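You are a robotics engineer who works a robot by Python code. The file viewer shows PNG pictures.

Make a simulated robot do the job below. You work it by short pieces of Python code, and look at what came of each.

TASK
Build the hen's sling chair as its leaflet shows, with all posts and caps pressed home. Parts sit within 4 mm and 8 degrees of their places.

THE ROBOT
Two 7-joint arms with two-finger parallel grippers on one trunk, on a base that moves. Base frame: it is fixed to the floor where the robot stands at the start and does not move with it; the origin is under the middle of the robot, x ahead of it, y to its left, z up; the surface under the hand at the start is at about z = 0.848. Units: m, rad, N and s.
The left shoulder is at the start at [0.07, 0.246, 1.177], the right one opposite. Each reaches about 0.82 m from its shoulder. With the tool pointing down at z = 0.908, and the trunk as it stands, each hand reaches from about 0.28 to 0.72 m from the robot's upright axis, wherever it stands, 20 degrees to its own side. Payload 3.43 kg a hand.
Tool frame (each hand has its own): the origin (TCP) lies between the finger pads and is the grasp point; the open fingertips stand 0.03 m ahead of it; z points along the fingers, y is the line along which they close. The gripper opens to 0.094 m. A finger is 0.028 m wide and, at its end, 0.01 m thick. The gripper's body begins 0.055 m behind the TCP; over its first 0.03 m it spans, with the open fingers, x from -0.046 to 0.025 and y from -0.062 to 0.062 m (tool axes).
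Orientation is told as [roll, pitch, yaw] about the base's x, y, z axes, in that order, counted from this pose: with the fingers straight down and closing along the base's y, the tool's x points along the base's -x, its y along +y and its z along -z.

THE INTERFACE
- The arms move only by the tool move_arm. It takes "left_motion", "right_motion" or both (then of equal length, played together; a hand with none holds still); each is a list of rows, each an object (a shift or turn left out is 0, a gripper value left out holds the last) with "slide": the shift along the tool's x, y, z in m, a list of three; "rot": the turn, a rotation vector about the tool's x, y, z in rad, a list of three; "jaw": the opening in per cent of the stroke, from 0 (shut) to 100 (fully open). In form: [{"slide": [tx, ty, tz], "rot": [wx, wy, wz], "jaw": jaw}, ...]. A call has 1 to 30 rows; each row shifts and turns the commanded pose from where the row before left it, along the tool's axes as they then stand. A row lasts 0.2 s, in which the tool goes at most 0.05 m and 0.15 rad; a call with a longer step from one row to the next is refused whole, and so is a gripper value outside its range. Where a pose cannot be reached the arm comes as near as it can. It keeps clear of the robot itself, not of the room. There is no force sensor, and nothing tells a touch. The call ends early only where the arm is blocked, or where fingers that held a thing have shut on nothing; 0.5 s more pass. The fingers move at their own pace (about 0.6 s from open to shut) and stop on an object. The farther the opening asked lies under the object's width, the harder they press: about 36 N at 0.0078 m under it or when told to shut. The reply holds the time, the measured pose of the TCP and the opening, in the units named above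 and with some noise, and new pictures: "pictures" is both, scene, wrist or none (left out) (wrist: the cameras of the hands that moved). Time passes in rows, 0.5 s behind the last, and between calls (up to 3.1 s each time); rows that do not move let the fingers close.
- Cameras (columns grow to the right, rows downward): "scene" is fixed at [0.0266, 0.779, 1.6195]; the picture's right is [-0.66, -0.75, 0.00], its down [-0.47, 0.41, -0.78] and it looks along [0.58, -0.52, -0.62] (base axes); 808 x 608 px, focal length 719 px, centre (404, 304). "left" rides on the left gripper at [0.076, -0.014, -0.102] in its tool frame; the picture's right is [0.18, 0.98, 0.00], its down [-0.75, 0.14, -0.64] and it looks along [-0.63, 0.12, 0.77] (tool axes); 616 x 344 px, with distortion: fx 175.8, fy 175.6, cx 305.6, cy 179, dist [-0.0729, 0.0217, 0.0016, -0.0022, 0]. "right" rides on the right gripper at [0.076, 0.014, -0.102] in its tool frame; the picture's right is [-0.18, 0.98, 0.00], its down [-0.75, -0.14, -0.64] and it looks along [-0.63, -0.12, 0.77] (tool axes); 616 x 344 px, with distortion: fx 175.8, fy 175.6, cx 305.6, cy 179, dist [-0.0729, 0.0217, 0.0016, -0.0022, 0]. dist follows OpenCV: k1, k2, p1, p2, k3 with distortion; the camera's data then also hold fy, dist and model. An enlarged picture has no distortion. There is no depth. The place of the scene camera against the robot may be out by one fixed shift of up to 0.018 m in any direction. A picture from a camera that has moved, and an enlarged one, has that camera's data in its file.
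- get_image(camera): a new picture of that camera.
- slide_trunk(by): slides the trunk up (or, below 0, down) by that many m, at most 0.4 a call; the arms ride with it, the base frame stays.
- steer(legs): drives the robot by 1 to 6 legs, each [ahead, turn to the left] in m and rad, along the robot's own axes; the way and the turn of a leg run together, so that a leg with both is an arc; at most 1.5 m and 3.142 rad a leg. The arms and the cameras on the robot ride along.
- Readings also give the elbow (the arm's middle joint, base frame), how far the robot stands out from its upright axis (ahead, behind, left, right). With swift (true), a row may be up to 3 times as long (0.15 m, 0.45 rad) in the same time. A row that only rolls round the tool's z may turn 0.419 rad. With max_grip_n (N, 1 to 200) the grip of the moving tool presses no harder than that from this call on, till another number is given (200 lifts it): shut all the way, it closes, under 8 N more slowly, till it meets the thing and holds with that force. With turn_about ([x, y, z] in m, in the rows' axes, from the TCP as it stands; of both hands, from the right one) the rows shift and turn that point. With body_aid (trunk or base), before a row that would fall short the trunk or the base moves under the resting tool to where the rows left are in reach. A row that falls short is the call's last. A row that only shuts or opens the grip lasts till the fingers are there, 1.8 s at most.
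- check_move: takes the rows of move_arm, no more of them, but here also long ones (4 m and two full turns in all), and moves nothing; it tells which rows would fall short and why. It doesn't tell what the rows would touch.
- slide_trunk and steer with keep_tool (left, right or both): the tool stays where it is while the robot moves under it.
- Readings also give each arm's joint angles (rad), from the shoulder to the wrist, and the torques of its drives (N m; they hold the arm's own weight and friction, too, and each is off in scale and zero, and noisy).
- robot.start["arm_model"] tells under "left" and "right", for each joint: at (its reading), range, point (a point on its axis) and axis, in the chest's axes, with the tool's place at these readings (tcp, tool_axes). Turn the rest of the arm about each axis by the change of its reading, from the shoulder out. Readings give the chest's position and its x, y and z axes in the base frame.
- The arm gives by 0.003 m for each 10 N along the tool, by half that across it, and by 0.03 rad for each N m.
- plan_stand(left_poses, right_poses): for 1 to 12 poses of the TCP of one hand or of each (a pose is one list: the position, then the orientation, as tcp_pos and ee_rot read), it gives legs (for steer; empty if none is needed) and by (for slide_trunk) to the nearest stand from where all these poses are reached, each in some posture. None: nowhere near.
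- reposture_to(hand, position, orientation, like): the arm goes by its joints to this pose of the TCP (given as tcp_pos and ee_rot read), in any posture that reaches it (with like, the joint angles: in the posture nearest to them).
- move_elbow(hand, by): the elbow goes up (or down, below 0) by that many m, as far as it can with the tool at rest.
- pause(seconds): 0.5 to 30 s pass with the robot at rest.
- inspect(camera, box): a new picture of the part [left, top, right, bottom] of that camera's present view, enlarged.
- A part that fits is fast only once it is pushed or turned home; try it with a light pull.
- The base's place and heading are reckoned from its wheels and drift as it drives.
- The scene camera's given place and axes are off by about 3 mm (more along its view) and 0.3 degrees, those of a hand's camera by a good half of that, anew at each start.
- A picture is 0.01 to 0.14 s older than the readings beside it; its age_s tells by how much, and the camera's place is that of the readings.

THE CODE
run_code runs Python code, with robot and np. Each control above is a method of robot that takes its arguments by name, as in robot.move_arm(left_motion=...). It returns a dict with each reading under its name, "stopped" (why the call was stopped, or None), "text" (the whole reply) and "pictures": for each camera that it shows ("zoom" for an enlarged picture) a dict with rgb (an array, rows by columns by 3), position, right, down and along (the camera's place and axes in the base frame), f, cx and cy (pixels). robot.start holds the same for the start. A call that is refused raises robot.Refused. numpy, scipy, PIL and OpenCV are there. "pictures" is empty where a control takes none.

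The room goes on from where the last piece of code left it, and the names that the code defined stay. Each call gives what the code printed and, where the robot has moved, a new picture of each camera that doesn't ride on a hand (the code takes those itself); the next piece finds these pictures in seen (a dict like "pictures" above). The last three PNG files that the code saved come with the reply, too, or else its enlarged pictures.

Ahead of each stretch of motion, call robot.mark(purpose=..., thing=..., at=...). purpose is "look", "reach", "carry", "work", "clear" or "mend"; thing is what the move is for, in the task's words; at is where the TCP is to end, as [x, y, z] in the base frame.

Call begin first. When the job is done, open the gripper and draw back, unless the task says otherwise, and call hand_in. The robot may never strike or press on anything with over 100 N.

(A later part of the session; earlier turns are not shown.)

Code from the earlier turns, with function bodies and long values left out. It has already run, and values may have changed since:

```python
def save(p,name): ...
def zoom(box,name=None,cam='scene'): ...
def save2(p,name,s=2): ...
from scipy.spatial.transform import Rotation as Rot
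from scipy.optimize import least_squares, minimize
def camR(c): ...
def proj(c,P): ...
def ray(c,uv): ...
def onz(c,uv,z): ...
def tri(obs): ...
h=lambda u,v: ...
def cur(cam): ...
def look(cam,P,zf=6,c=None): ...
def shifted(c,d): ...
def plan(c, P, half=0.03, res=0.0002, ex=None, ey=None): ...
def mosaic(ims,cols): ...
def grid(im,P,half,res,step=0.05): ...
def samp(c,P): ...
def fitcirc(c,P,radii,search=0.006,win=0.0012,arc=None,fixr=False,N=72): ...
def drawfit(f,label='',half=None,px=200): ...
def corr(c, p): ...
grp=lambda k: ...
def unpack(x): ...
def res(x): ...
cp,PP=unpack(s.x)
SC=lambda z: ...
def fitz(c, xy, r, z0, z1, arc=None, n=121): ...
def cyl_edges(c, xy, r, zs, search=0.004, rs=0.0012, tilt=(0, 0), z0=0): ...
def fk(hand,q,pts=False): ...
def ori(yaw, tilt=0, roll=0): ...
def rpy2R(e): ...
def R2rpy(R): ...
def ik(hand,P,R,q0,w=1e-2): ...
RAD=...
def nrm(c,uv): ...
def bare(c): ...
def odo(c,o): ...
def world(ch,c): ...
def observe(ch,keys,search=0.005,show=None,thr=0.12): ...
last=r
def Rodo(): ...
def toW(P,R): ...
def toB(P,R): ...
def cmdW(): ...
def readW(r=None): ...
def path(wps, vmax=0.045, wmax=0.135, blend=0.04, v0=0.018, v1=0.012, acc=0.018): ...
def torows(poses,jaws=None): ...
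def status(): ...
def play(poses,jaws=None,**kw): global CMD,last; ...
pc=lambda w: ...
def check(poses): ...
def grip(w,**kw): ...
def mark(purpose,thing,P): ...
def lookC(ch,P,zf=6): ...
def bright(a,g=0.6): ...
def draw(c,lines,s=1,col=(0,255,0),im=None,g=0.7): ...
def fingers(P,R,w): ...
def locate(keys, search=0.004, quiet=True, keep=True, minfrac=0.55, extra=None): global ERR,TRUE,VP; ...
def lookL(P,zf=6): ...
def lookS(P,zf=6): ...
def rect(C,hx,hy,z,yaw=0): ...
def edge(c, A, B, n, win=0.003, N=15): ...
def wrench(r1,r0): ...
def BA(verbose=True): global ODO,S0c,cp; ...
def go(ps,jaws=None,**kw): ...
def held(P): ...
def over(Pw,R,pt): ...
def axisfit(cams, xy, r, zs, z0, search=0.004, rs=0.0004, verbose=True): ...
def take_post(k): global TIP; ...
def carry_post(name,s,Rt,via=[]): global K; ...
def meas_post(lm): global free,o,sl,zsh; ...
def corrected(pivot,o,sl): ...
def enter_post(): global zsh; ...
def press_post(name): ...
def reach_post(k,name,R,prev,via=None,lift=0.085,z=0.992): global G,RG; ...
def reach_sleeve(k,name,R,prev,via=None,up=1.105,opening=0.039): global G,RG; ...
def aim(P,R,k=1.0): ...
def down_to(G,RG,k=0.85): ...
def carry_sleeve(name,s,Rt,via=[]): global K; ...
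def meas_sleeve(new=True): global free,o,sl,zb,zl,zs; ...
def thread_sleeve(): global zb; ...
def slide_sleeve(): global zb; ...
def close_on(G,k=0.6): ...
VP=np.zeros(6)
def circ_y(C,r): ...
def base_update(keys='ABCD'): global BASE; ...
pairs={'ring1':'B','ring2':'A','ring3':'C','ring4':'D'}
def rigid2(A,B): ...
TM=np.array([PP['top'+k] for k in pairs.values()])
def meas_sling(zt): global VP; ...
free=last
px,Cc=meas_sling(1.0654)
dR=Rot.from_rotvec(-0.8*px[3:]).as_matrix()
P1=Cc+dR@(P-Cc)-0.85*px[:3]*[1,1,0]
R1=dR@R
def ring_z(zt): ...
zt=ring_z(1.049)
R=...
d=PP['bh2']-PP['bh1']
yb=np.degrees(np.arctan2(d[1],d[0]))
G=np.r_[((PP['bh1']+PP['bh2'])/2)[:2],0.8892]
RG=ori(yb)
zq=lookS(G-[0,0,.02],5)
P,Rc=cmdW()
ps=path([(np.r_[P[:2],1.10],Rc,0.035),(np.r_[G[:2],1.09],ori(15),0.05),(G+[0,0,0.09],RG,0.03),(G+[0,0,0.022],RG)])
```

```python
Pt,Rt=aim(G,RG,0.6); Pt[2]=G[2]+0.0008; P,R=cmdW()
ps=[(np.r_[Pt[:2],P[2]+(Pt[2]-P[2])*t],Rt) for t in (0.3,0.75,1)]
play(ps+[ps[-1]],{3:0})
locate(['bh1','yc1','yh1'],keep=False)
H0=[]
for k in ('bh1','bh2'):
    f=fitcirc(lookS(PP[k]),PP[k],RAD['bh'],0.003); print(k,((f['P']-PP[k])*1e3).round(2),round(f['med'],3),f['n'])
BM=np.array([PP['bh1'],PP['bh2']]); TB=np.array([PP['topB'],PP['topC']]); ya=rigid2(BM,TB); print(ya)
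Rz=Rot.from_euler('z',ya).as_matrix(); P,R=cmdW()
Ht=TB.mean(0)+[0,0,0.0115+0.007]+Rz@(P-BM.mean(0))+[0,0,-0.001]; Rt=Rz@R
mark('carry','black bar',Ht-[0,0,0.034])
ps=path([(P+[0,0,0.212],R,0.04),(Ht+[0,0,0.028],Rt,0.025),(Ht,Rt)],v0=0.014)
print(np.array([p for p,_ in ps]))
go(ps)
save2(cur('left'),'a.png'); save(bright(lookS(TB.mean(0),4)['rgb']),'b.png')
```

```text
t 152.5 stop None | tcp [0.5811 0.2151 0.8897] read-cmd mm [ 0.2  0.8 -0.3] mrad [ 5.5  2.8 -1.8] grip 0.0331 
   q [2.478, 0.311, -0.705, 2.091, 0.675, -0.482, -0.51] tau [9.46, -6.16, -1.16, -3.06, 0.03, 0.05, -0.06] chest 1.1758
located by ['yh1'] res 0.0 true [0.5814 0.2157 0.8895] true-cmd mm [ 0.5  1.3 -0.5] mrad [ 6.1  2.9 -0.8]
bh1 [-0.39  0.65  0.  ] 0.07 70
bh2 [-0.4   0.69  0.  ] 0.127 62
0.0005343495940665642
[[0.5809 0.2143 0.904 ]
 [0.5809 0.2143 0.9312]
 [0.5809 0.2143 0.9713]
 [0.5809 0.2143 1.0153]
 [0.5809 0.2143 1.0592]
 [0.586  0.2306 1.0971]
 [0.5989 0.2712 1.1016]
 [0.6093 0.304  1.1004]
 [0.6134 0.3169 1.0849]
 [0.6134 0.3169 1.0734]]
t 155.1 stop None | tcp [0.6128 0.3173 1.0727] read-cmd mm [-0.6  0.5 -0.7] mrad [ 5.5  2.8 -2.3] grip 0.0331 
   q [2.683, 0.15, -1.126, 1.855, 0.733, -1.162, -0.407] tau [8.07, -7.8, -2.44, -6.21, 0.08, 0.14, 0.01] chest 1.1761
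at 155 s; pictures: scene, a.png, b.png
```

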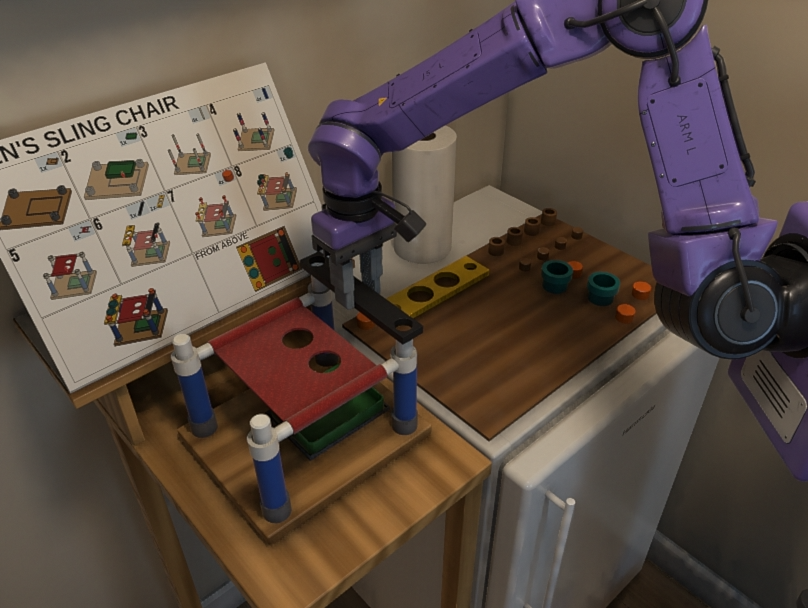

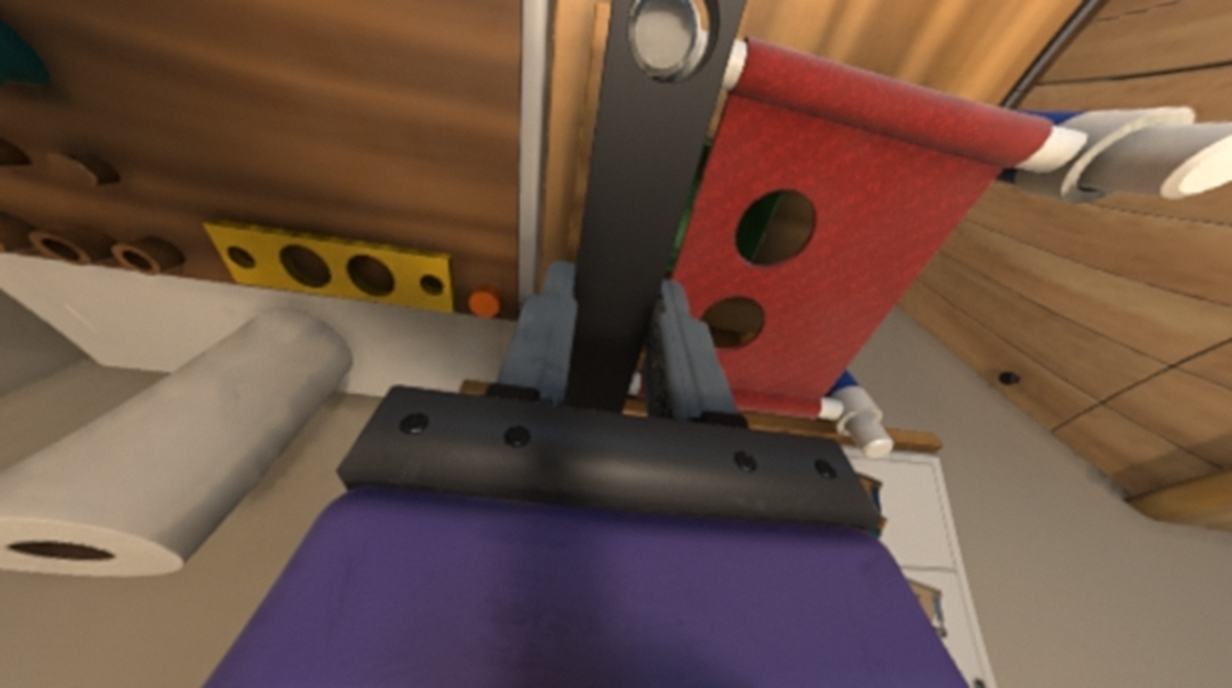

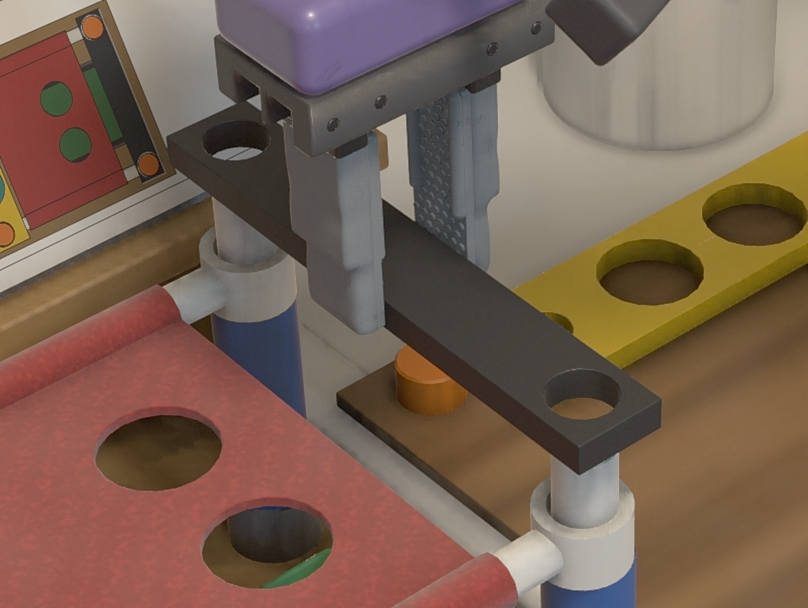

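```python
def meas_bar(near,far,zt):
    global VP
    VP=np.zeros(6)
    Qn=np.r_[PP['top'+near][:2],zt];Qf=np.r_[PP['top'+far][:2],zt]
    zl=lookL(Qn,5); fh=fitcirc(zl,Qn,[0.0118],0.003,0.0008); ft=fitcirc(zl,PP['top'+near],[0.0087],0.002,0.0007)
    print('L hole',((fh['P']-Qn)*1e3).round(2),fh['r'],round(fh['med'],3),fh['n'],'top',((ft['P']-PP['top'+near])*1e3).round(2),ft['r'],round(ft['med'],3),ft['n'])
    obs=[(0,shifted(zl,PP['top'+near]-ft['P']),fh['uv'])]; ims=[drawfit(fh,'hole',px=300),drawfit(ft,'top',0.0177,300)]
    for i,Q in enumerate((Qn,Qf)):
        z=lookS(Q,7); f=fitcirc(z,Q,[0.0118],0.003,0.0008); print('S',i,((f['P']-Q)*1e3).round(2),f['r'],round(f['med'],3),f['n']); obs.append((i,z,f['uv'])); ims.append(drawfit(f,'S',px=300))
    save(mosaic(ims,4),'c.png')
    M0=np.array([Qn,Qf]); Cc=M0.mean(0)
    def model(p): return Rot.from_rotvec(p[3:]).apply(M0-Cc)+Cc+p[:3]
    def res(p):
        M=model(p); out=[]
        for i,z,uv in obs: out+=list((proj(z,M[i])-uv)/z['f']*np.linalg.norm(M[i]-z['position'])/0.00015)
        return np.r_[out,p[3]/0.0001,p[4]/0.02]
    s=least_squares(res,np.zeros(6),x_scale=1e-3); print('pose',(s.x*1e3).round(2),'res',s.fun.round(1))
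    print(((model(s.x)-M0)*1e3).round(1))
    return s.x,Cc
free=last
px,Cc=meas_bar('B','C',1.052)
```

```text
L hole [-1.75 -1.11  0.  ] [0.0116] 0.183 32 top [ 2.4  -2.08  0.  ] [0.0085] 0.156 52
S 0 [ 1.25 -0.21  0.  ] [0.0119] 0.095 68
S 1 [ 1.19 -0.33  0.  ] [0.0118] 0.169 68
pose [-3.38  1.96  3.78 -0.   -0.47  8.04] res [ 5.7  5.6 13.4  0.   0.   0.  -0.  -0. ]
[[-3.4  1.2  3.7]
 [-3.4  2.7  3.8]]
at 155 s; pictures: c.png
```

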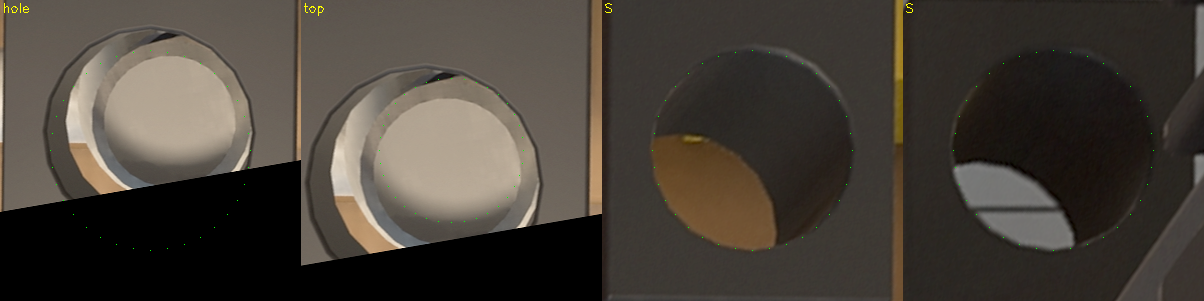

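```python
def meas_bar(near,far,zt,arc=(-100,100)):
    global VP
    VP=np.zeros(6)
    Qn=np.r_[PP['top'+near][:2],zt];Qf=np.r_[PP['top'+far][:2],zt]
    zl=lookL(Qn,5); fh=fitcirc(zl,Qn,[0.0119],0.003,0.0008,arc=arc); ft=fitcirc(zl,PP['top'+near],[0.0087,0.0106],0.003,0.0005,arc=arc)
    print('L hole',((fh['P']-Qn)*1e3).round(2),fh['r'],round(fh['med'],3),fh['n'],'top',((ft['P']-PP['top'+near])*1e3).round(2),ft['r'],round(ft['med'],3),ft['n'])
    obs=[(0,shifted(zl,PP['top'+near]-ft['P']),fh['uv'])]; ims=[drawfit(fh,'hole',px=300),drawfit(ft,'top',0.0177,300)]
    for i,Q in enumerate((Qn,Qf)):
        z=lookS(Q,7); f=fitcirc(z,Q,[0.0118],0.003,0.0008); print('S',i,((f['P']-Q)*1e3).round(2),f['r'],round(f['med'],3),f['n']); obs.append((i,z,f['uv'])); ims.append(drawfit(f,'S',px=300))
    save(mosaic(ims,4),'c.png')
    M0=np.array([Qn,Qf]); Cc=M0.mean(0)
    def model(p): return Rot.from_rotvec(p[3:]).apply(M0-Cc)+Cc+p[:3]
    def res(p):
        M=model(p); out=[]
        for i,z,uv in obs: out+=list((proj(z,M[i])-uv)/z['f']*np.linalg.norm(M[i]-z['position'])/0.00015)
        return np.r_[out,p[3]/0.0001,p[4]/0.02]
    s=least_squares(res,np.zeros(6),x_scale=1e-3); print('pose',(s.x*1e3).round(2),'res',s.fun.round(1))
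    print(((model(s.x)-M0)*1e3).round(1))
    return s.x,Cc
px,Cc=meas_bar('B','C',1.053)
```

```text
L hole [-1.9 -1.   0. ] [0.0118] 0.138 43 top [-0.07 -1.62  0.  ] [0.0086 0.0105] 0.05 126
S 0 [0.4  0.59 0.  ] [0.0118] 0.089 68
S 1 [-0.05  0.44  0.  ] [0.0118] 0.125 64
pose [-1.5   1.12  1.28  0.    0.7   3.1 ] res [ 3.1  3.   7.2  0.  -0.  -0.   0.   0. ]
[[-1.5  0.8  1.3]
 [-1.5  1.4  1.2]]
at 155 s; pictures: c.png
```

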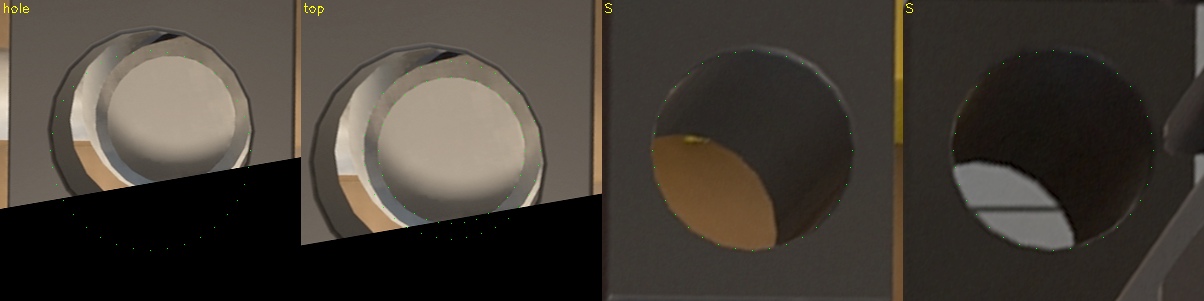

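```python
def lower_bar(px,Cc,zt):
    P,R=cmdW(); dR=Rot.from_rotvec(-0.8*px[3:]).as_matrix(); P1=Cc+dR@(P-Cc)-0.85*px[:3]*[1,1,0]; R1=dR@R
    z0=readW()[0][2]; D1=zt-0.0115-1.0344+0.0075
    play([(P1-[0,0,d*D1],R1) for d in (0.08,0.33,0.62,1)]); w=wrench(last,free); print(w)
    if z0-readW()[0][2]<D1-0.003: return False
    D=zt-0.0115-1.0078-(z0-readW()[0][2]); P,R=cmdW()
    play([(P-[0,0,d*D],R) for d in (0.3,0.65,0.88,1)]); print(wrench(last,free)); return True
print(lower_bar(np.array([0.0004,0.0005,0,0,0,0]),Cc,1.053))
save(bright(lookS(TB.mean(0),4)['rgb']),'b.png')
```

```text
t 156.4 stop None | tcp [0.6129 0.3161 1.0574] read-cmd mm [-0.1 -0.3 -1.4] mrad [ 5.5  2.8 -2.3] grip 0.0331 
   q [2.67, 0.168, -1.112, 1.873, 0.73, -1.114, -0.428] tau [7.94, -8.45, -2.63, -6.02, 0.03, 0.1, -0.03] chest 1.1761
[ 2.04  0.86 -1.05 -0.2   0.35  0.04]
t 157.6 stop None | tcp [0.6132 0.3175 1.0402] read-cmd mm [ 0.1  1.1 -0.2] mrad [ 5.5  2.8 -2.3] grip 0.0331 
   q [2.649, 0.197, -1.093, 1.88, 0.726, -1.059, -0.454] tau [7.9, -7.82, -2.69, -5.7, 0.01, 0.12, -0.02] chest 1.1761
[ 2.    0.13  0.15 -0.09  0.34  0.03]
True
at 158 s; pictures: scene, b.png
```

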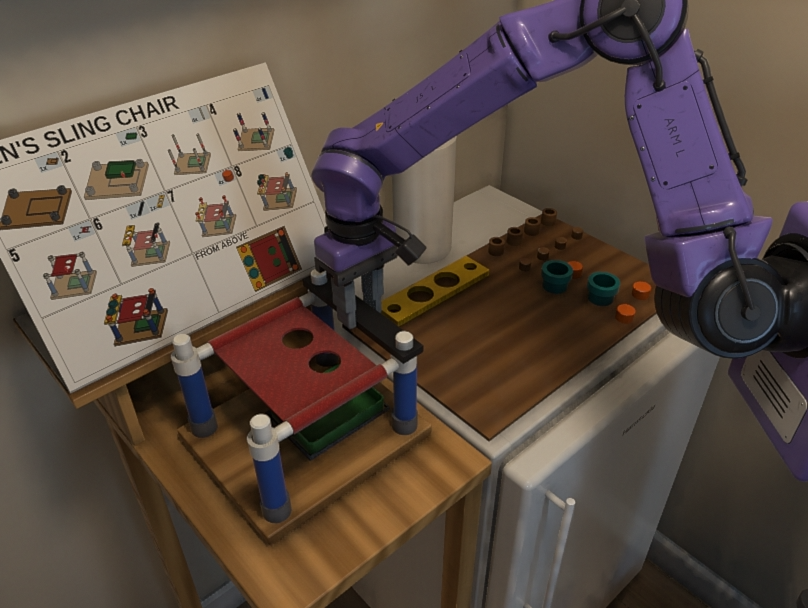

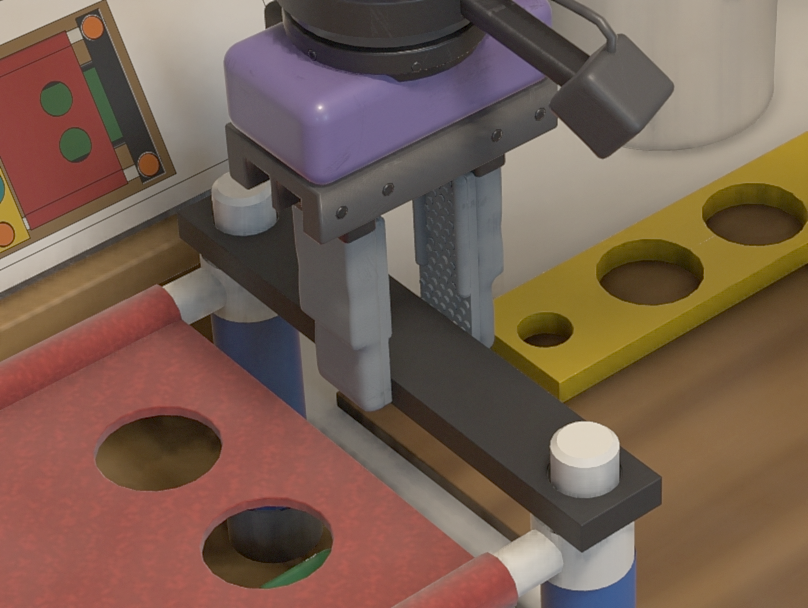

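```python
d=PP['yh2']-PP['yh1']; yy=np.degrees(np.arctan2(d[1],d[0])); print(yy)
G=np.r_[((PP['yh1']+PP['yh2'])/2)[:2],0.8892]; RG=ori(yy)
P,Rc=cmdW()
mark('clear','black bar',np.r_[P[:2],1.08]); grip(0.05)
mark('reach','yellow bar',G)
ps=path([(np.r_[P[:2],1.10],Rc,0.03),([0.66,0.18,1.09],ori(40),0.05),(G+[-0.003,0,0.10],RG,0.05),(G+[0,0,0.022],RG)])
print(np.array([p for p,_ in ps]))
go(ps,{3:pc(0.078)})
locate(['yh1','yh2','yc2','yc1','cap4','cup2','cap3'],quiet=False,keep=False)
print('off',((G+[0,0,.022]-TRUE[0])*1e3).round(1))
save2(cur('left'),'a.png')
base_update()
```

```text
89.36230461759584
t 158.2 stop None | tcp [0.6132 0.3179 1.0404] read-cmd mm [0.1 1.5 0. ] mrad [ 5.5  2.8 -2.3] grip 0.05 
   q [2.651, 0.199, -1.094, 1.881, 0.726, -1.058, -0.457] tau [8.57, -7.86, -2.99, -6.06, 0.04, 0.04, -0.02] chest 1.1761
[[0.613  0.3164 1.0583]
 [0.6155 0.3093 1.092 ]
 [0.6214 0.2922 1.0981]
 [0.6302 0.2667 1.0964]
 [0.6391 0.2407 1.0945]
 [0.6481 0.215  1.0921]
 [0.6578 0.1903 1.0858]
 [0.6671 0.1696 1.0763]
 [0.6763 0.1514 1.0638]
 [0.6861 0.134  1.0482]
 [0.696  0.1167 1.0325]
 [0.7057 0.0996 1.0168]
 [0.7132 0.0865 1.002 ]
 [0.7202 0.075  0.9816]
 [0.7247 0.069  0.947 ]
 [0.7256 0.069  0.9231]
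 [0.7261 0.069  0.9112]]
t 162.1 stop None | tcp [0.7253 0.0702 0.9103] read-cmd mm [-0.8  1.3 -0.9] mrad [7.1 4.9 1.5] grip 0.0782 
   q [1.991, -0.089, -0.785, 1.443, 1.25, -1.141, 1.524] tau [16.19, -1.27, -5.26, -4.03, 0.09, 0.11, -0.02] chest 1.1756
yh1 [-0.63 -0.72] [11.72] 0.063 54 REJ
yc2 [-0.44 -1.28] [23.02] 0.07 72 
yc1 [-0.47 -1.04] [22.96] 0.108 70 
located by ['yc2', 'yc1'] res 0.1 true [0.7258 0.0711 0.9108] true-cmd mm [-0.3  2.1 -0.4] mrad [8.  4.6 1.5]
off [ 0.3 -2.1  0.4]
  A [0.01 0.  ] 0.035 72 
  B [-0.01  0.02] 0.044 71 
  C [ 0.02 -0.09] 0.043 70 
  D [-0.02  0.05] 0.039 70 
base [ 0.59  0.46 -7.  ] res 0.9
at 162 s; pictures: scene, a.png
```

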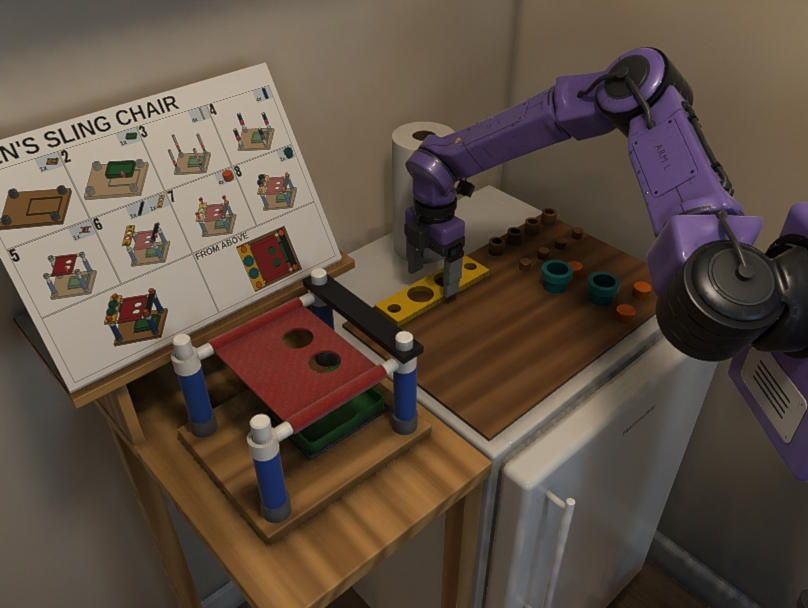

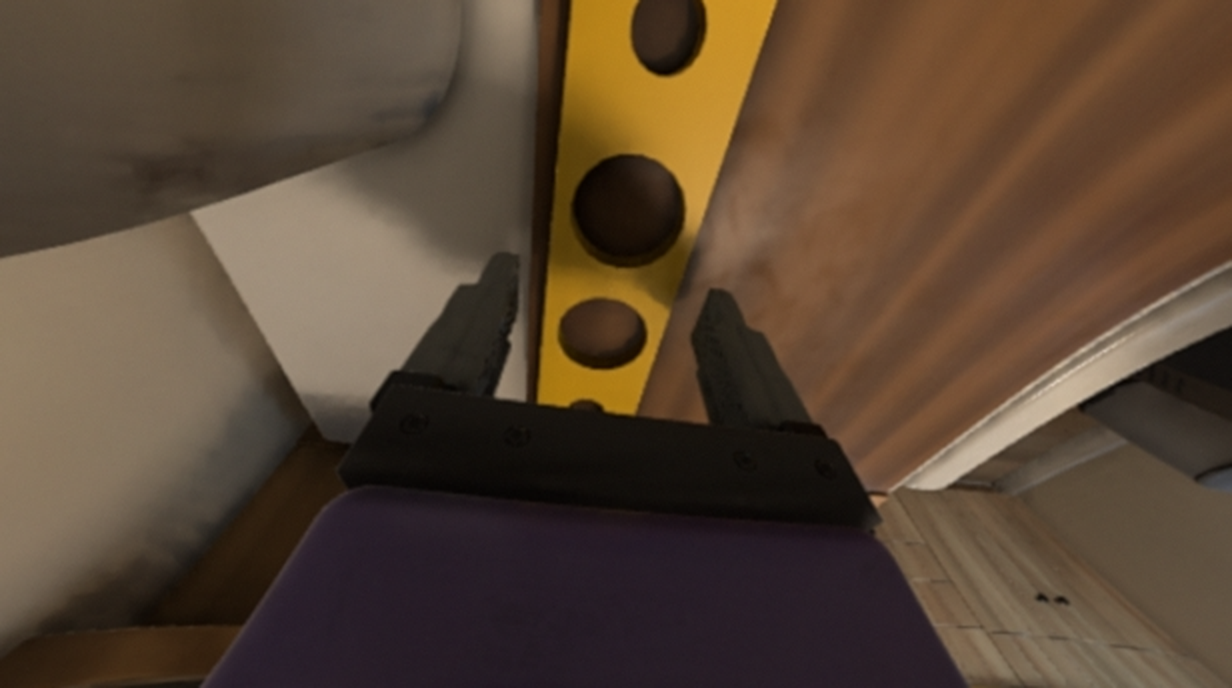

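```python
Pt,Rt=aim(G-[0,0.002,0],RG,0.6); Pt[2]=G[2]+0.0006; P,R=cmdW()
ps=[(np.r_[Pt[:2],P[2]+(Pt[2]-P[2])*t],Rt) for t in (0.3,0.75,1)]
play(ps+[ps[-1]],{3:0})
assert 0.055<last['left_grip_width']<0.063
BM=np.array([PP['yh1'],PP['yh2']]); TB=np.array([PP['topA'],PP['topD']]); ya=rigid2(BM,TB); print(ya)
Rz=Rot.from_euler('z',ya).as_matrix(); P,R=cmdW()
Ht=TB.mean(0)+[0,0,0.0118+0.007]+Rz@(P+[0,0.001,0]-BM.mean(0))+[0,-0.0005,-0.001]; Rt=Rz@R
mark('carry','yellow bar',Ht-[0,0,0.034])
ps=path([(P+[-0.015,0,0.212],R,0.05),([0.645,0.28,1.102],ori(48),0.08),(Ht+[0,0,0.028],Rt,0.025),(Ht,Rt)],v0=0.014)
print(np.array([p for p,_ in ps]))
go(ps)
free=last
save2(cur('left'),'a.png'); save(lookS(TB.mean(0),4),'b.png')
px,Cc=meas_bar('A','D',1.053)
```

```text
t 164.1 stop None | tcp [0.7255 0.0668 0.8899] read-cmd mm [-0.8  1.1  0.1] mrad [3.8 0.8 4.4] grip 0.0594 
   q [1.951, -0.077, -0.759, 1.428, 1.257, -1.091, 1.503] tau [16.46, -0.78, -5.51, -4.3, 0.09, 0.08, -0.04] chest 1.1756
-1.5697142802696271
[[0.7253 0.0657 0.9036]
 [0.7234 0.0657 0.9304]
 [0.7206 0.0657 0.97  ]
 [0.7175 0.0657 1.0136]
 [0.7144 0.0659 1.0572]
 [0.7069 0.0818 1.093 ]
 [0.697  0.1119 1.1018]
 [0.685  0.1508 1.1019]
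 [0.6729 0.1897 1.1019]
 [0.6612 0.229  1.1019]
 [0.6509 0.2696 1.1019]
 [0.643  0.3074 1.1019]
 [0.6369 0.3444 1.1018]
 [0.6318 0.3825 1.1017]
 [0.6269 0.4208 1.1016]
 [0.622  0.459  1.1014]
 [0.6172 0.4966 1.1013]
 [0.6148 0.5155 1.1   ]
 [0.6132 0.5277 1.0847]
 [0.6132 0.5277 1.0732]]
t 168.7 stop None | tcp [0.6139 0.5282 1.0751] read-cmd mm [0.7 0.6 1.9] mrad [5.8 1.2 0.1] grip 0.0594 
   q [2.651, 0.667, -1.454, 1.265, 0.848, -1.424, -0.613] tau [4.28, -13.79, -3.19, -6.65, -0.03, 0.14, -0.04] chest 1.1762
L hole [ 0.75 -0.02  0.  ] [0.012] 0.071 66 top [1.5  0.69 0.  ] [0.0088 0.0112] 0.115 78
S 0 [ 2.34 -0.35  0.  ] [0.0117] 0.054 72
S 1 [-1.46  2.56  0.  ] [0.0117] 0.148 50
pose [-0.39  0.9   0.71  0.   17.61 14.29] res [ 5.   3.4  8.5 -0.8 -0.  -0.   0.   0.9]
[[-0.4 -0.4  2.3]
 [-0.4  2.2 -0.9]]
at 169 s; pictures: scene, a.png, b.png, c.png
```

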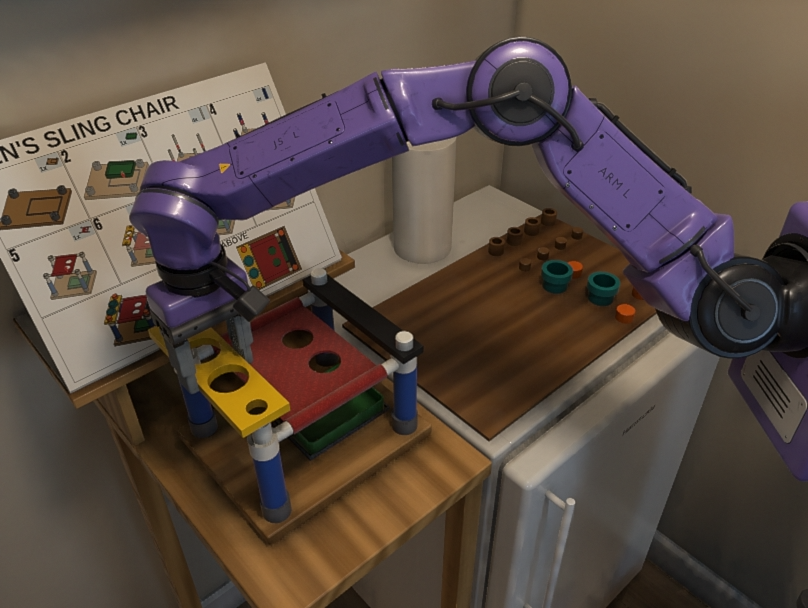

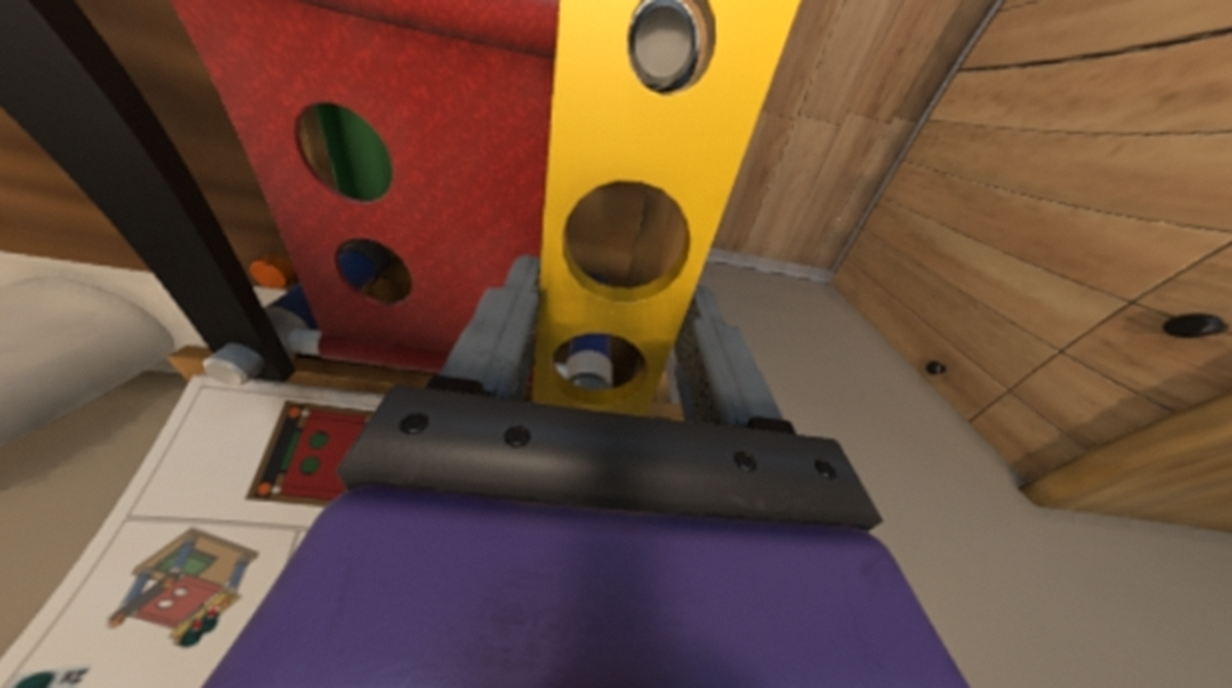

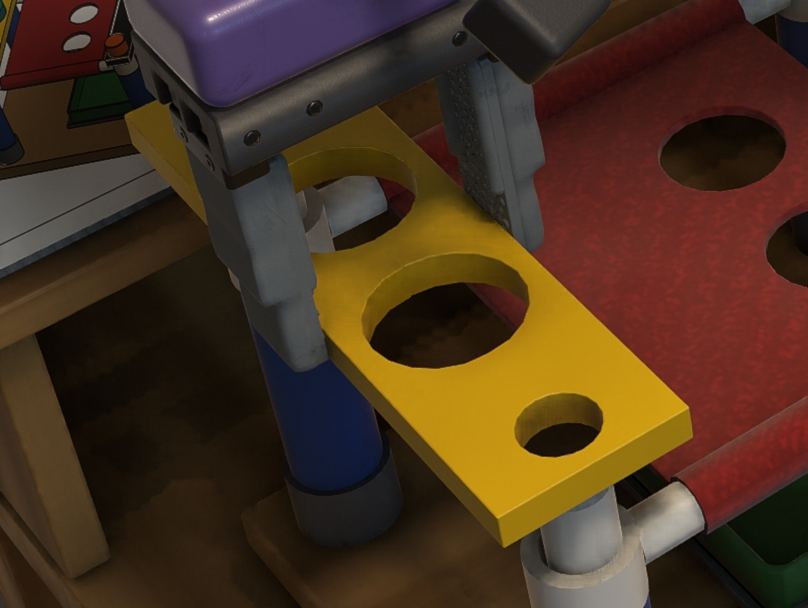

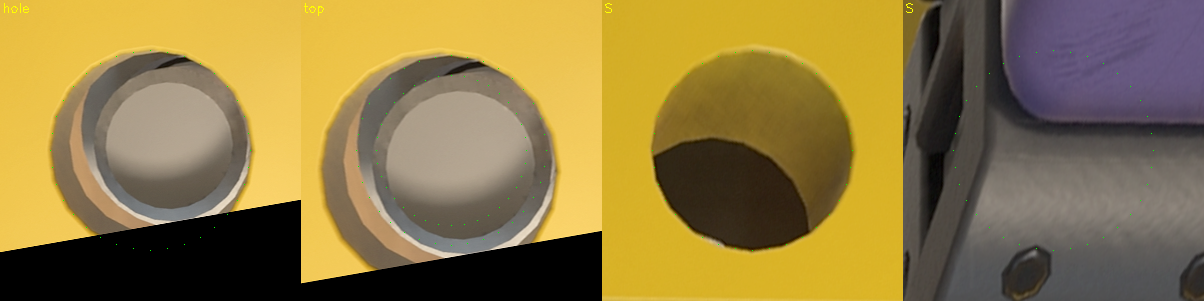

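```python
VP=np.zeros(6)
zl=lookL(PP['topA'],5); ft=fitcirc(zl,PP['topA']+[-.0003,-.0001,0],[0.0087],0,0.0006,arc=(-150,150)); print('top',(ft['P']-PP['topA'])*1e3,ft['r'],ft['med'],ft['n'])
z_=lookL(PP['topC'],5); f2=fitcirc(z_,PP['topC'],[0.0087],0.001,0.0006); print('topC',(f2['P']-PP['topC'])*1e3,f2['r'],f2['med'],f2['n'])
sh=PP['topA']-ft['P']
zt=1.055; u=(TB[1]-TB[0])/np.linalg.norm(TB[1]-TB[0]); Cc=np.r_[TB.mean(0)[:2],zt]
M0=np.array([Cc+u*s for s in(-0.0901,-0.0311,0.0311,0.0901)]); obs=[]; ims=[]
for i,r_ in ((0,.0118),(1,.0231),(2,.0231)):
    for ch in 'SL':
        z=lookS(M0[i],7) if ch=='S' else shifted(lookL(M0[i],4),sh)
        arc=(-100,100) if (ch,i)==('L',0) else (-190,20) if (ch,i)==('S',2) else None
        f=fitcirc(z,M0[i],[r_],0.002,0.0008,arc=arc); print(ch,i,((f['P']-M0[i])*1e3).round(2),f['r'],round(f['med'],3),f['n']); obs.append((i,z,f['uv'])); ims.append(drawfit(f,ch))
save(mosaic(ims,6),'c.png')
def model(p): return Rot.from_rotvec(p[3:]).apply(M0-Cc)+Cc+p[:3]
def res(p):
    M=model(p); out=[]
    for i,z,uv in obs: out+=list((proj(z,M[i])-uv)/z['f']*np.linalg.norm(M[i]-z['position'])/0.00015)
    return np.r_[out,p[3]/0.0001,p[4]/0.02]
s=least_squares(res,np.zeros(6),x_scale=1e-3,loss='soft_l1'); px=s.x; print('pose',(s.x*1e3).round(2),'res',s.fun.round(1)); print(((model(s.x)-M0)*1e3).round(1))
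```

```text
top [-0.2899 -0.4003  0.    ] [0.0087] 0.027883919570920526 71
topC [ 1.1341 -2.2343  0.    ] [0.0087] 0.06419324241275451 66
S 0 [0.57 0.48 0.  ] [0.0117] 0.054 72
L 0 [1.19 0.12 0.  ] [0.0118] 0.065 66
S 1 [0.2  0.55 0.  ] [0.0229] 0.119 72
L 1 [ 1.19 -0.1   0.  ] [0.0231] 0.092 72
S 2 [-0.59  0.43  0.  ] [0.0226] 0.102 65
L 2 [ 0.87 -0.22  0.  ] [0.0229] 0.124 62
pose [ 1.17 -0.09 -1.13  0.    5.35 -3.31] res [-0.1 -0.1 -0.   0.6  0.7 -0.5  0.6 -2.6 -0.7 -1.4  0.2 -4.3  0.   0.3]
[[ 1.2  0.2 -0.6]
 [ 1.2  0.  -1. ]
 [ 1.2 -0.2 -1.3]
 [ 1.2 -0.4 -1.6]]
at 169 s; pictures: c.png
```

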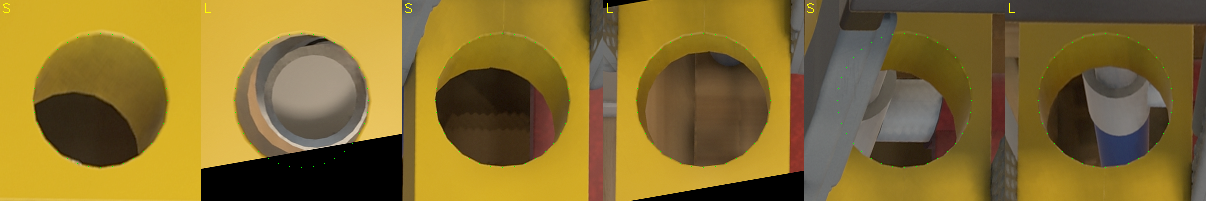

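```python
px[5]*=0.6
print(lower_bar(px,Cc,1.0539))
save(lookS(TB.mean(0),4),'b.png')
```

```text
t 170.0 stop None | tcp [0.6125 0.5274 1.0581] read-cmd mm [ 0.4 -0.4  0.4] mrad [ 5.8  5.5 -1.5] grip 0.0594 
   q [2.639, 0.681, -1.438, 1.283, 0.841, -1.381, -0.635] tau [4.22, -13.66, -3.11, -6.77, -0.07, 0.11, -0.04] chest 1.1762
[-0.86 -0.59  0.14  0.1  -0.21 -0.  ]
t 171.1 stop None | tcp [0.614  0.5272 1.0413] read-cmd mm [ 1.9 -0.5  1.2] mrad [ 5.8  5.5 -1.5] grip 0.0594 
   q [2.623, 0.703, -1.417, 1.293, 0.833, -1.333, -0.656] tau [4.02, -13.88, -3.07, -6.41, 0.0, 0.09, -0.05] chest 1.1762
[ 0.69  1.06  0.1  -0.13  0.12  0.01]
True
at 171 s; pictures: scene, b.png
```

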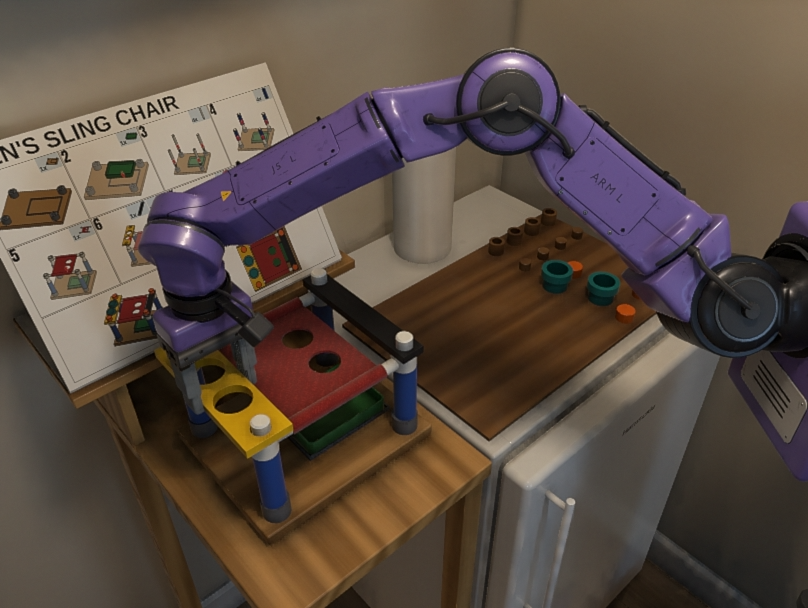

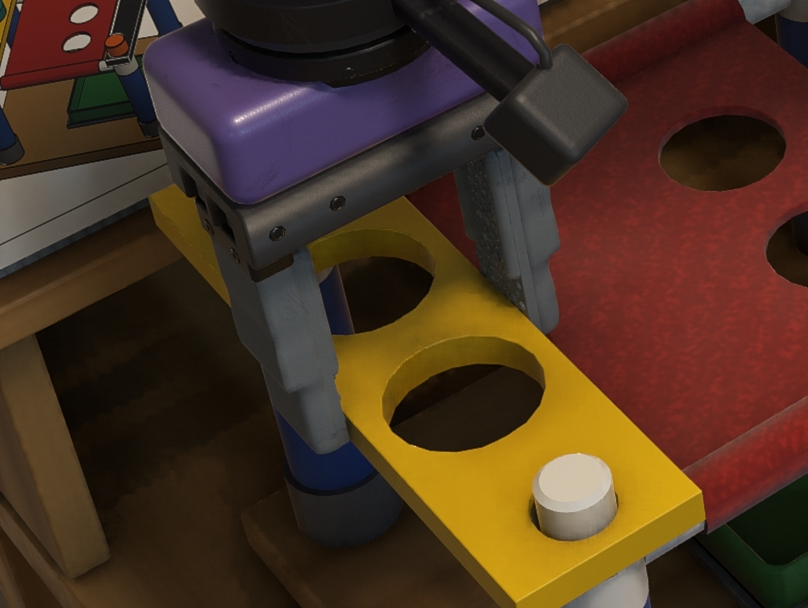

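```python
LM_CAP=['cap1','cap2','cap3','cup1','cup2']
def reach_cap(k,name,R,prev,opening,via=None,up=1.105):
    global G,RG
    P,Rc=cmdW()
    mark('clear',prev,np.r_[P[:2],1.09]); grip(opening)
    RG=R; G=np.r_[PP[k][:2],0.8905]
    mark('reach',name,G)
    ps=path([(np.r_[P[:2],up],Rc,0.03)]+(via or [])+[(G+[0,0.006,0.10],R,0.04),(G+[0.0005,0.0005,0.025],R)])
    go(ps,{4:pc(0.044)})
    locate(LM_CAP,keep=False)
    print('off',(TRUE[1].T@(G+[0,0,.025]-TRUE[0])*1e3).round(1))
reach_cap('cap1','first cap',ori(0),'yellow bar',0.074,via=[([0.545,0.22,1.10],ori(0),0.08)])
save2(cur('left'),'a.png')
base_update()
ims=[]
u=(PP['topD']-PP['topA']);u/=np.linalg.norm(u);m=(PP['topD']+PP['topA'])/2; cen=np.mean([PP['top'+k] for k in 'ABCD'],0); vv=np.array([-u[1],u[0],0])
for k,Q in {'yc1':np.r_[(m-0.0311*u)[:2],1.0197],'yc2':np.r_[(m+0.0311*u)[:2],1.0197],'hole1':np.r_[(cen-0.0301*u-0.0252*vv)[:2],0.9984],'hole2':np.r_[(cen+0.0301*u-0.0252*vv)[:2],0.9984]}.items():
    f=fitcirc(lookS(Q,7),Q,RAD[k[:-1]],0.002,0.0008); print(k,((f['P']-Q)*1e3).round(2),f['r'],round(f['med'],3),f['n']); PP[k]=f['P']; ims.append(drawfit(f,k))
z=lookL(PP['cap1'],5)
for zc in (0.874,0.875):
    f=fitcirc(z,np.r_[PP['cap1'][:2],zc],[0.0139],0.001,0.0005); print('cap top L',f['P'],f['r'],f['med'])
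    f2=fitcirc(lookS(PP['cap4'],8),np.r_[PP['cap4'][:2],zc],[0.0139],0.001,0.0005); print('cap4 top S',f2['P'],f2['r'],f2['med'])
ims+=[drawfit(f,'cap'),drawfit(f2,'cap')]
z4=lookS(PP['cap4'],8); a=np.degrees(np.arctan2(*(z4['position']-PP['cap4'])[1::-1])); f=fitcirc(z4,np.r_[PP['cap4'][:2],0.857],[0.0149],0.001,0.0008,arc=(a-85,a+85)); print('cap4 foot',f['P'],f['r'])
save(mosaic(ims,6),'b.png'); save(lookS(cen-[0,0,.04],2.6),'c.png')
```

```text
t 171.7 stop None | tcp [0.6121 0.528  1.0423] read-cmd mm [0.  0.3 2.2] mrad [ 5.8  5.5 -1.5] grip 0.0735 
   q [2.625, 0.705, -1.421, 1.29, 0.833, -1.337, -0.656] tau [4.96, -13.57, -3.16, -6.73, -0.02, 0.04, 0.01] chest 1.1762
Traceback (most recent call last):
  File "code82", line 13, in <module>
    reach_cap('cap1','first cap',ori(0),'yellow bar',0.074,via=[([0.545,0.22,1.10],ori(0),0.08)])
    ~~~~~~~~~^^^^^^^^^^^^^^^^^^^^^^^^^^^^^^^^^^^^^^^^^^^^^^^^^^^^^^^^^^^^^^^^^^^^^^^^^^^^^^^^^^^^
  File "code82", line 10, in reach_cap
    go(ps,{4:pc(0.044)})
    ~~^^^^^^^^^^^^^^^^^^
  File "code34", line 5, in go
    if 'every row is in reach' not in t['text']: raise RuntimeError(t['text'])
                                                 ^^^^^^^^^^^^^^^^^^^^^^^^^^^^^
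RuntimeError: left hand would fall short: row 13, 14, 15, 16 (row 13: the arm would meet the robot's body; short by 0.026 m and 0.0 rad; another posture of the arm reaches the last pose; with body_aid the robot looks for a place from which the rows are in reach)
at 172 s; pictures: scene
```

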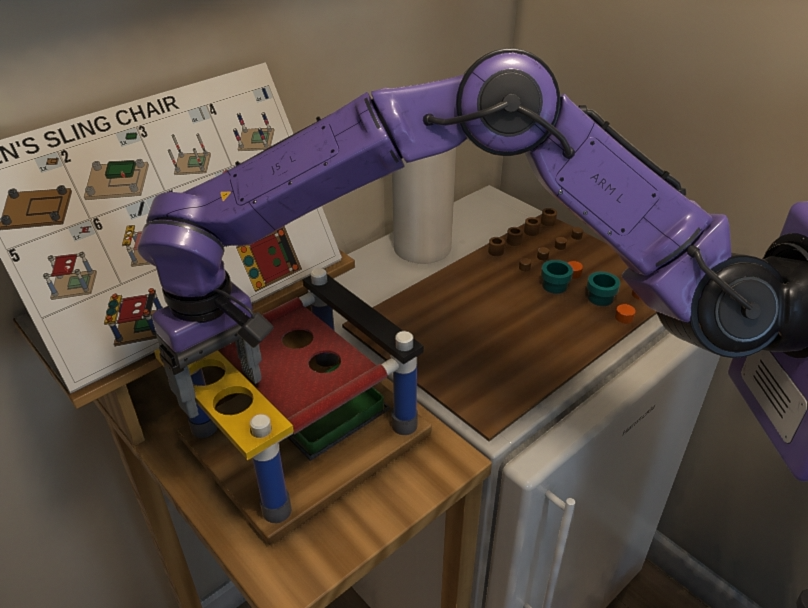

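```python
P,Rc=cmdW()
for k in ('cap1','cap2'):
  G=np.r_[PP[k][:2],0.8905]
  for yaw in (0,-25):
    for via in ([([0.60,0.22,1.10],ori(0),0.06),([0.56,0.03,0.985],ori(yaw),0.08)],[([0.60,0.22,1.10],ori(0),0.06),([0.60,-0.03,0.985],ori(yaw),0.08)]):
        R=ori(yaw)
        ps=path([(np.r_[P[:2],1.105],Rc,0.03)]+via+[(G+[0.003,0.006,0.07],R,0.03),(G+[0.0005,0.0005,0.025],R)])
        print(k,yaw,via[1][0],len(ps),robot.check_move(left_motion=torows(ps)[0])['text'][:200])
```

```text
cap1 0 [0.56, 0.03, 0.985] 20 every row is in reach
cap1 0 [0.6, -0.03, 0.985] 21 every row is in reach
cap1 -25 [0.56, 0.03, 0.985] 20 every row is in reach
cap1 -25 [0.6, -0.03, 0.985] 21 every row is in reach
cap2 0 [0.56, 0.03, 0.985] 22 every row is in reach
cap2 0 [0.6, -0.03, 0.985] 22 every row is in reach
cap2 -25 [0.56, 0.03, 0.985] 22 every row is in reach
cap2 -25 [0.6, -0.03, 0.985] 22 every row is in reach
at 172 s; pictures: scene
```

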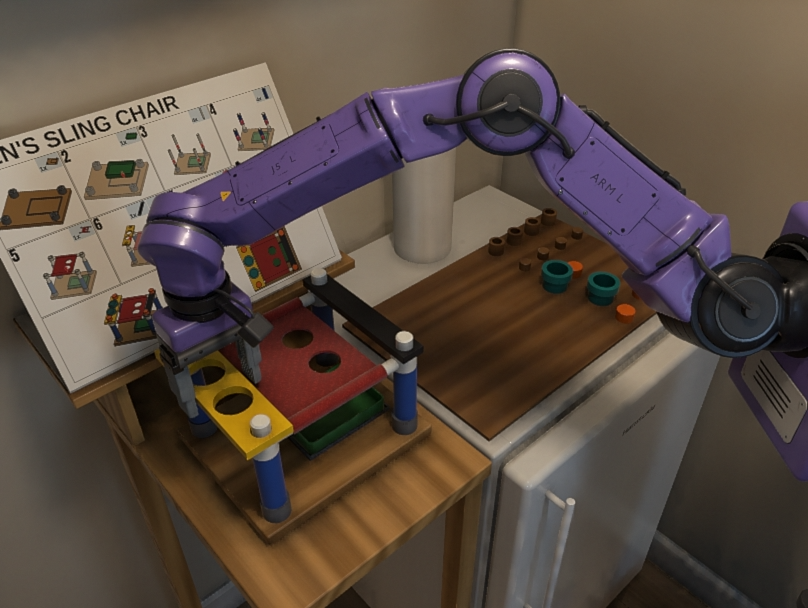

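```python
def reach_cap(k,name,R,via,up=1.105):
    global G,RG
    P,Rc=cmdW()
    RG=R; G=np.r_[PP[k][:2],0.8905]
    mark('reach',name,G)
    ps=path([(np.r_[P[:2],up],Rc,0.03)]+via+[(G+[0.003,0.006,0.07],R,0.03),(G+[0.0005,0.0005,0.025],R)])
    go(ps,{4:pc(0.044)})
    locate(LM_CAP,keep=False)
    print('off',(TRUE[1].T@(G+[0,0,.025]-TRUE[0])*1e3).round(1))
reach_cap('cap1','first cap',ori(0),[([0.60,0.22,1.10],ori(0),0.06),([0.56,0.03,0.985],ori(0),0.08)])
save2(cur('left'),'a.png')
base_update()
ims=[]
u=(PP['topD']-PP['topA']);u/=np.linalg.norm(u);m=(PP['topD']+PP['topA'])/2; cen=np.mean([PP['top'+k] for k in 'ABCD'],0); vv=np.array([-u[1],u[0],0])
for k,Q in {'yc1':np.r_[(m-0.0311*u)[:2],1.0197],'yc2':np.r_[(m+0.0311*u)[:2],1.0197],'hole1':np.r_[(cen-0.0301*u-0.0252*vv)[:2],0.9984],'hole2':np.r_[(cen+0.0301*u-0.0252*vv)[:2],0.9984]}.items():
    f=fitcirc(lookS(Q,7),Q,RAD[k[:-1]],0.002,0.0008); print(k,((f['P']-Q)*1e3).round(2),f['r'],round(f['med'],3),f['n']); PP[k]=f['P']; ims.append(drawfit(f,k))
z=lookL(PP['cap1'],5)
for zc in (0.874,0.875):
    f=fitcirc(z,np.r_[PP['cap1'][:2],zc],[0.0139],0.001,0.0005); print('cap top L',f['P'],f['r'],f['med'])
    f2=fitcirc(lookS(PP['cap4'],8),np.r_[PP['cap4'][:2],zc],[0.0139],0.001,0.0005); print('cap4 top S',f2['P'],f2['r'],f2['med'])
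ims+=[drawfit(f,'cap'),drawfit(f2,'cap')]
save(mosaic(ims,6),'b.png'); save(lookS(cen-[0,0,.04],2.6),'c.png')
```

```text
t 176.2 stop None | tcp [ 0.4625 -0.1165  0.9143] read-cmd mm [-0.4  0.5 -1.2] mrad [ 8.   2.  -0.8] grip 0.0436 
   q [2.555, -0.229, 0.161, 2.093, 0.356, -0.517, 0.819] tau [11.84, 3.93, -0.42, -4.43, 0.02, 0.12, -0.04] chest 1.1763
located by ['cap1', 'cap2', 'cup1'] res 0.3 true [ 0.4633 -0.1175  0.9144] true-cmd mm [ 0.3 -0.5 -1.1] mrad [ 7.6  1.4 -1.8]
off [ 0.8  0.  -1.1]
  A [0.01 0.  ] 0.036 72 
  B [-0.01  0.02] 0.045 71 
  C [ 0.03 -0.08] 0.042 70 
  D [-0.07  0.01] 0.034 64 
base [ 0.58  0.45 -6.99] res 0.8
yc1 [0.17 0.76 0.  ] [0.023] 0.076 72
yc2 [0.02 0.64 0.  ] [0.023] 0.075 72
hole1 [0.72 0.85 0.  ] [0.0209] 0.1 66
hole2 [0.78 0.8  0.  ] [0.0211] 0.105 67
cap top L [ 0.4632 -0.1174  0.874 ] [0.0141] 0.07802276353576117
cap4 top S [0.7374 0.2108 0.874 ] [0.0138] 0.05213273787603792
cap top L [ 0.4627 -0.1175  0.875 ] [0.014] 0.0776193379630136
cap4 top S [0.7386 0.2101 0.875 ] [0.0137] 0.0755715706366681
at 176 s; pictures: scene, a.png, b.png, c.png
```

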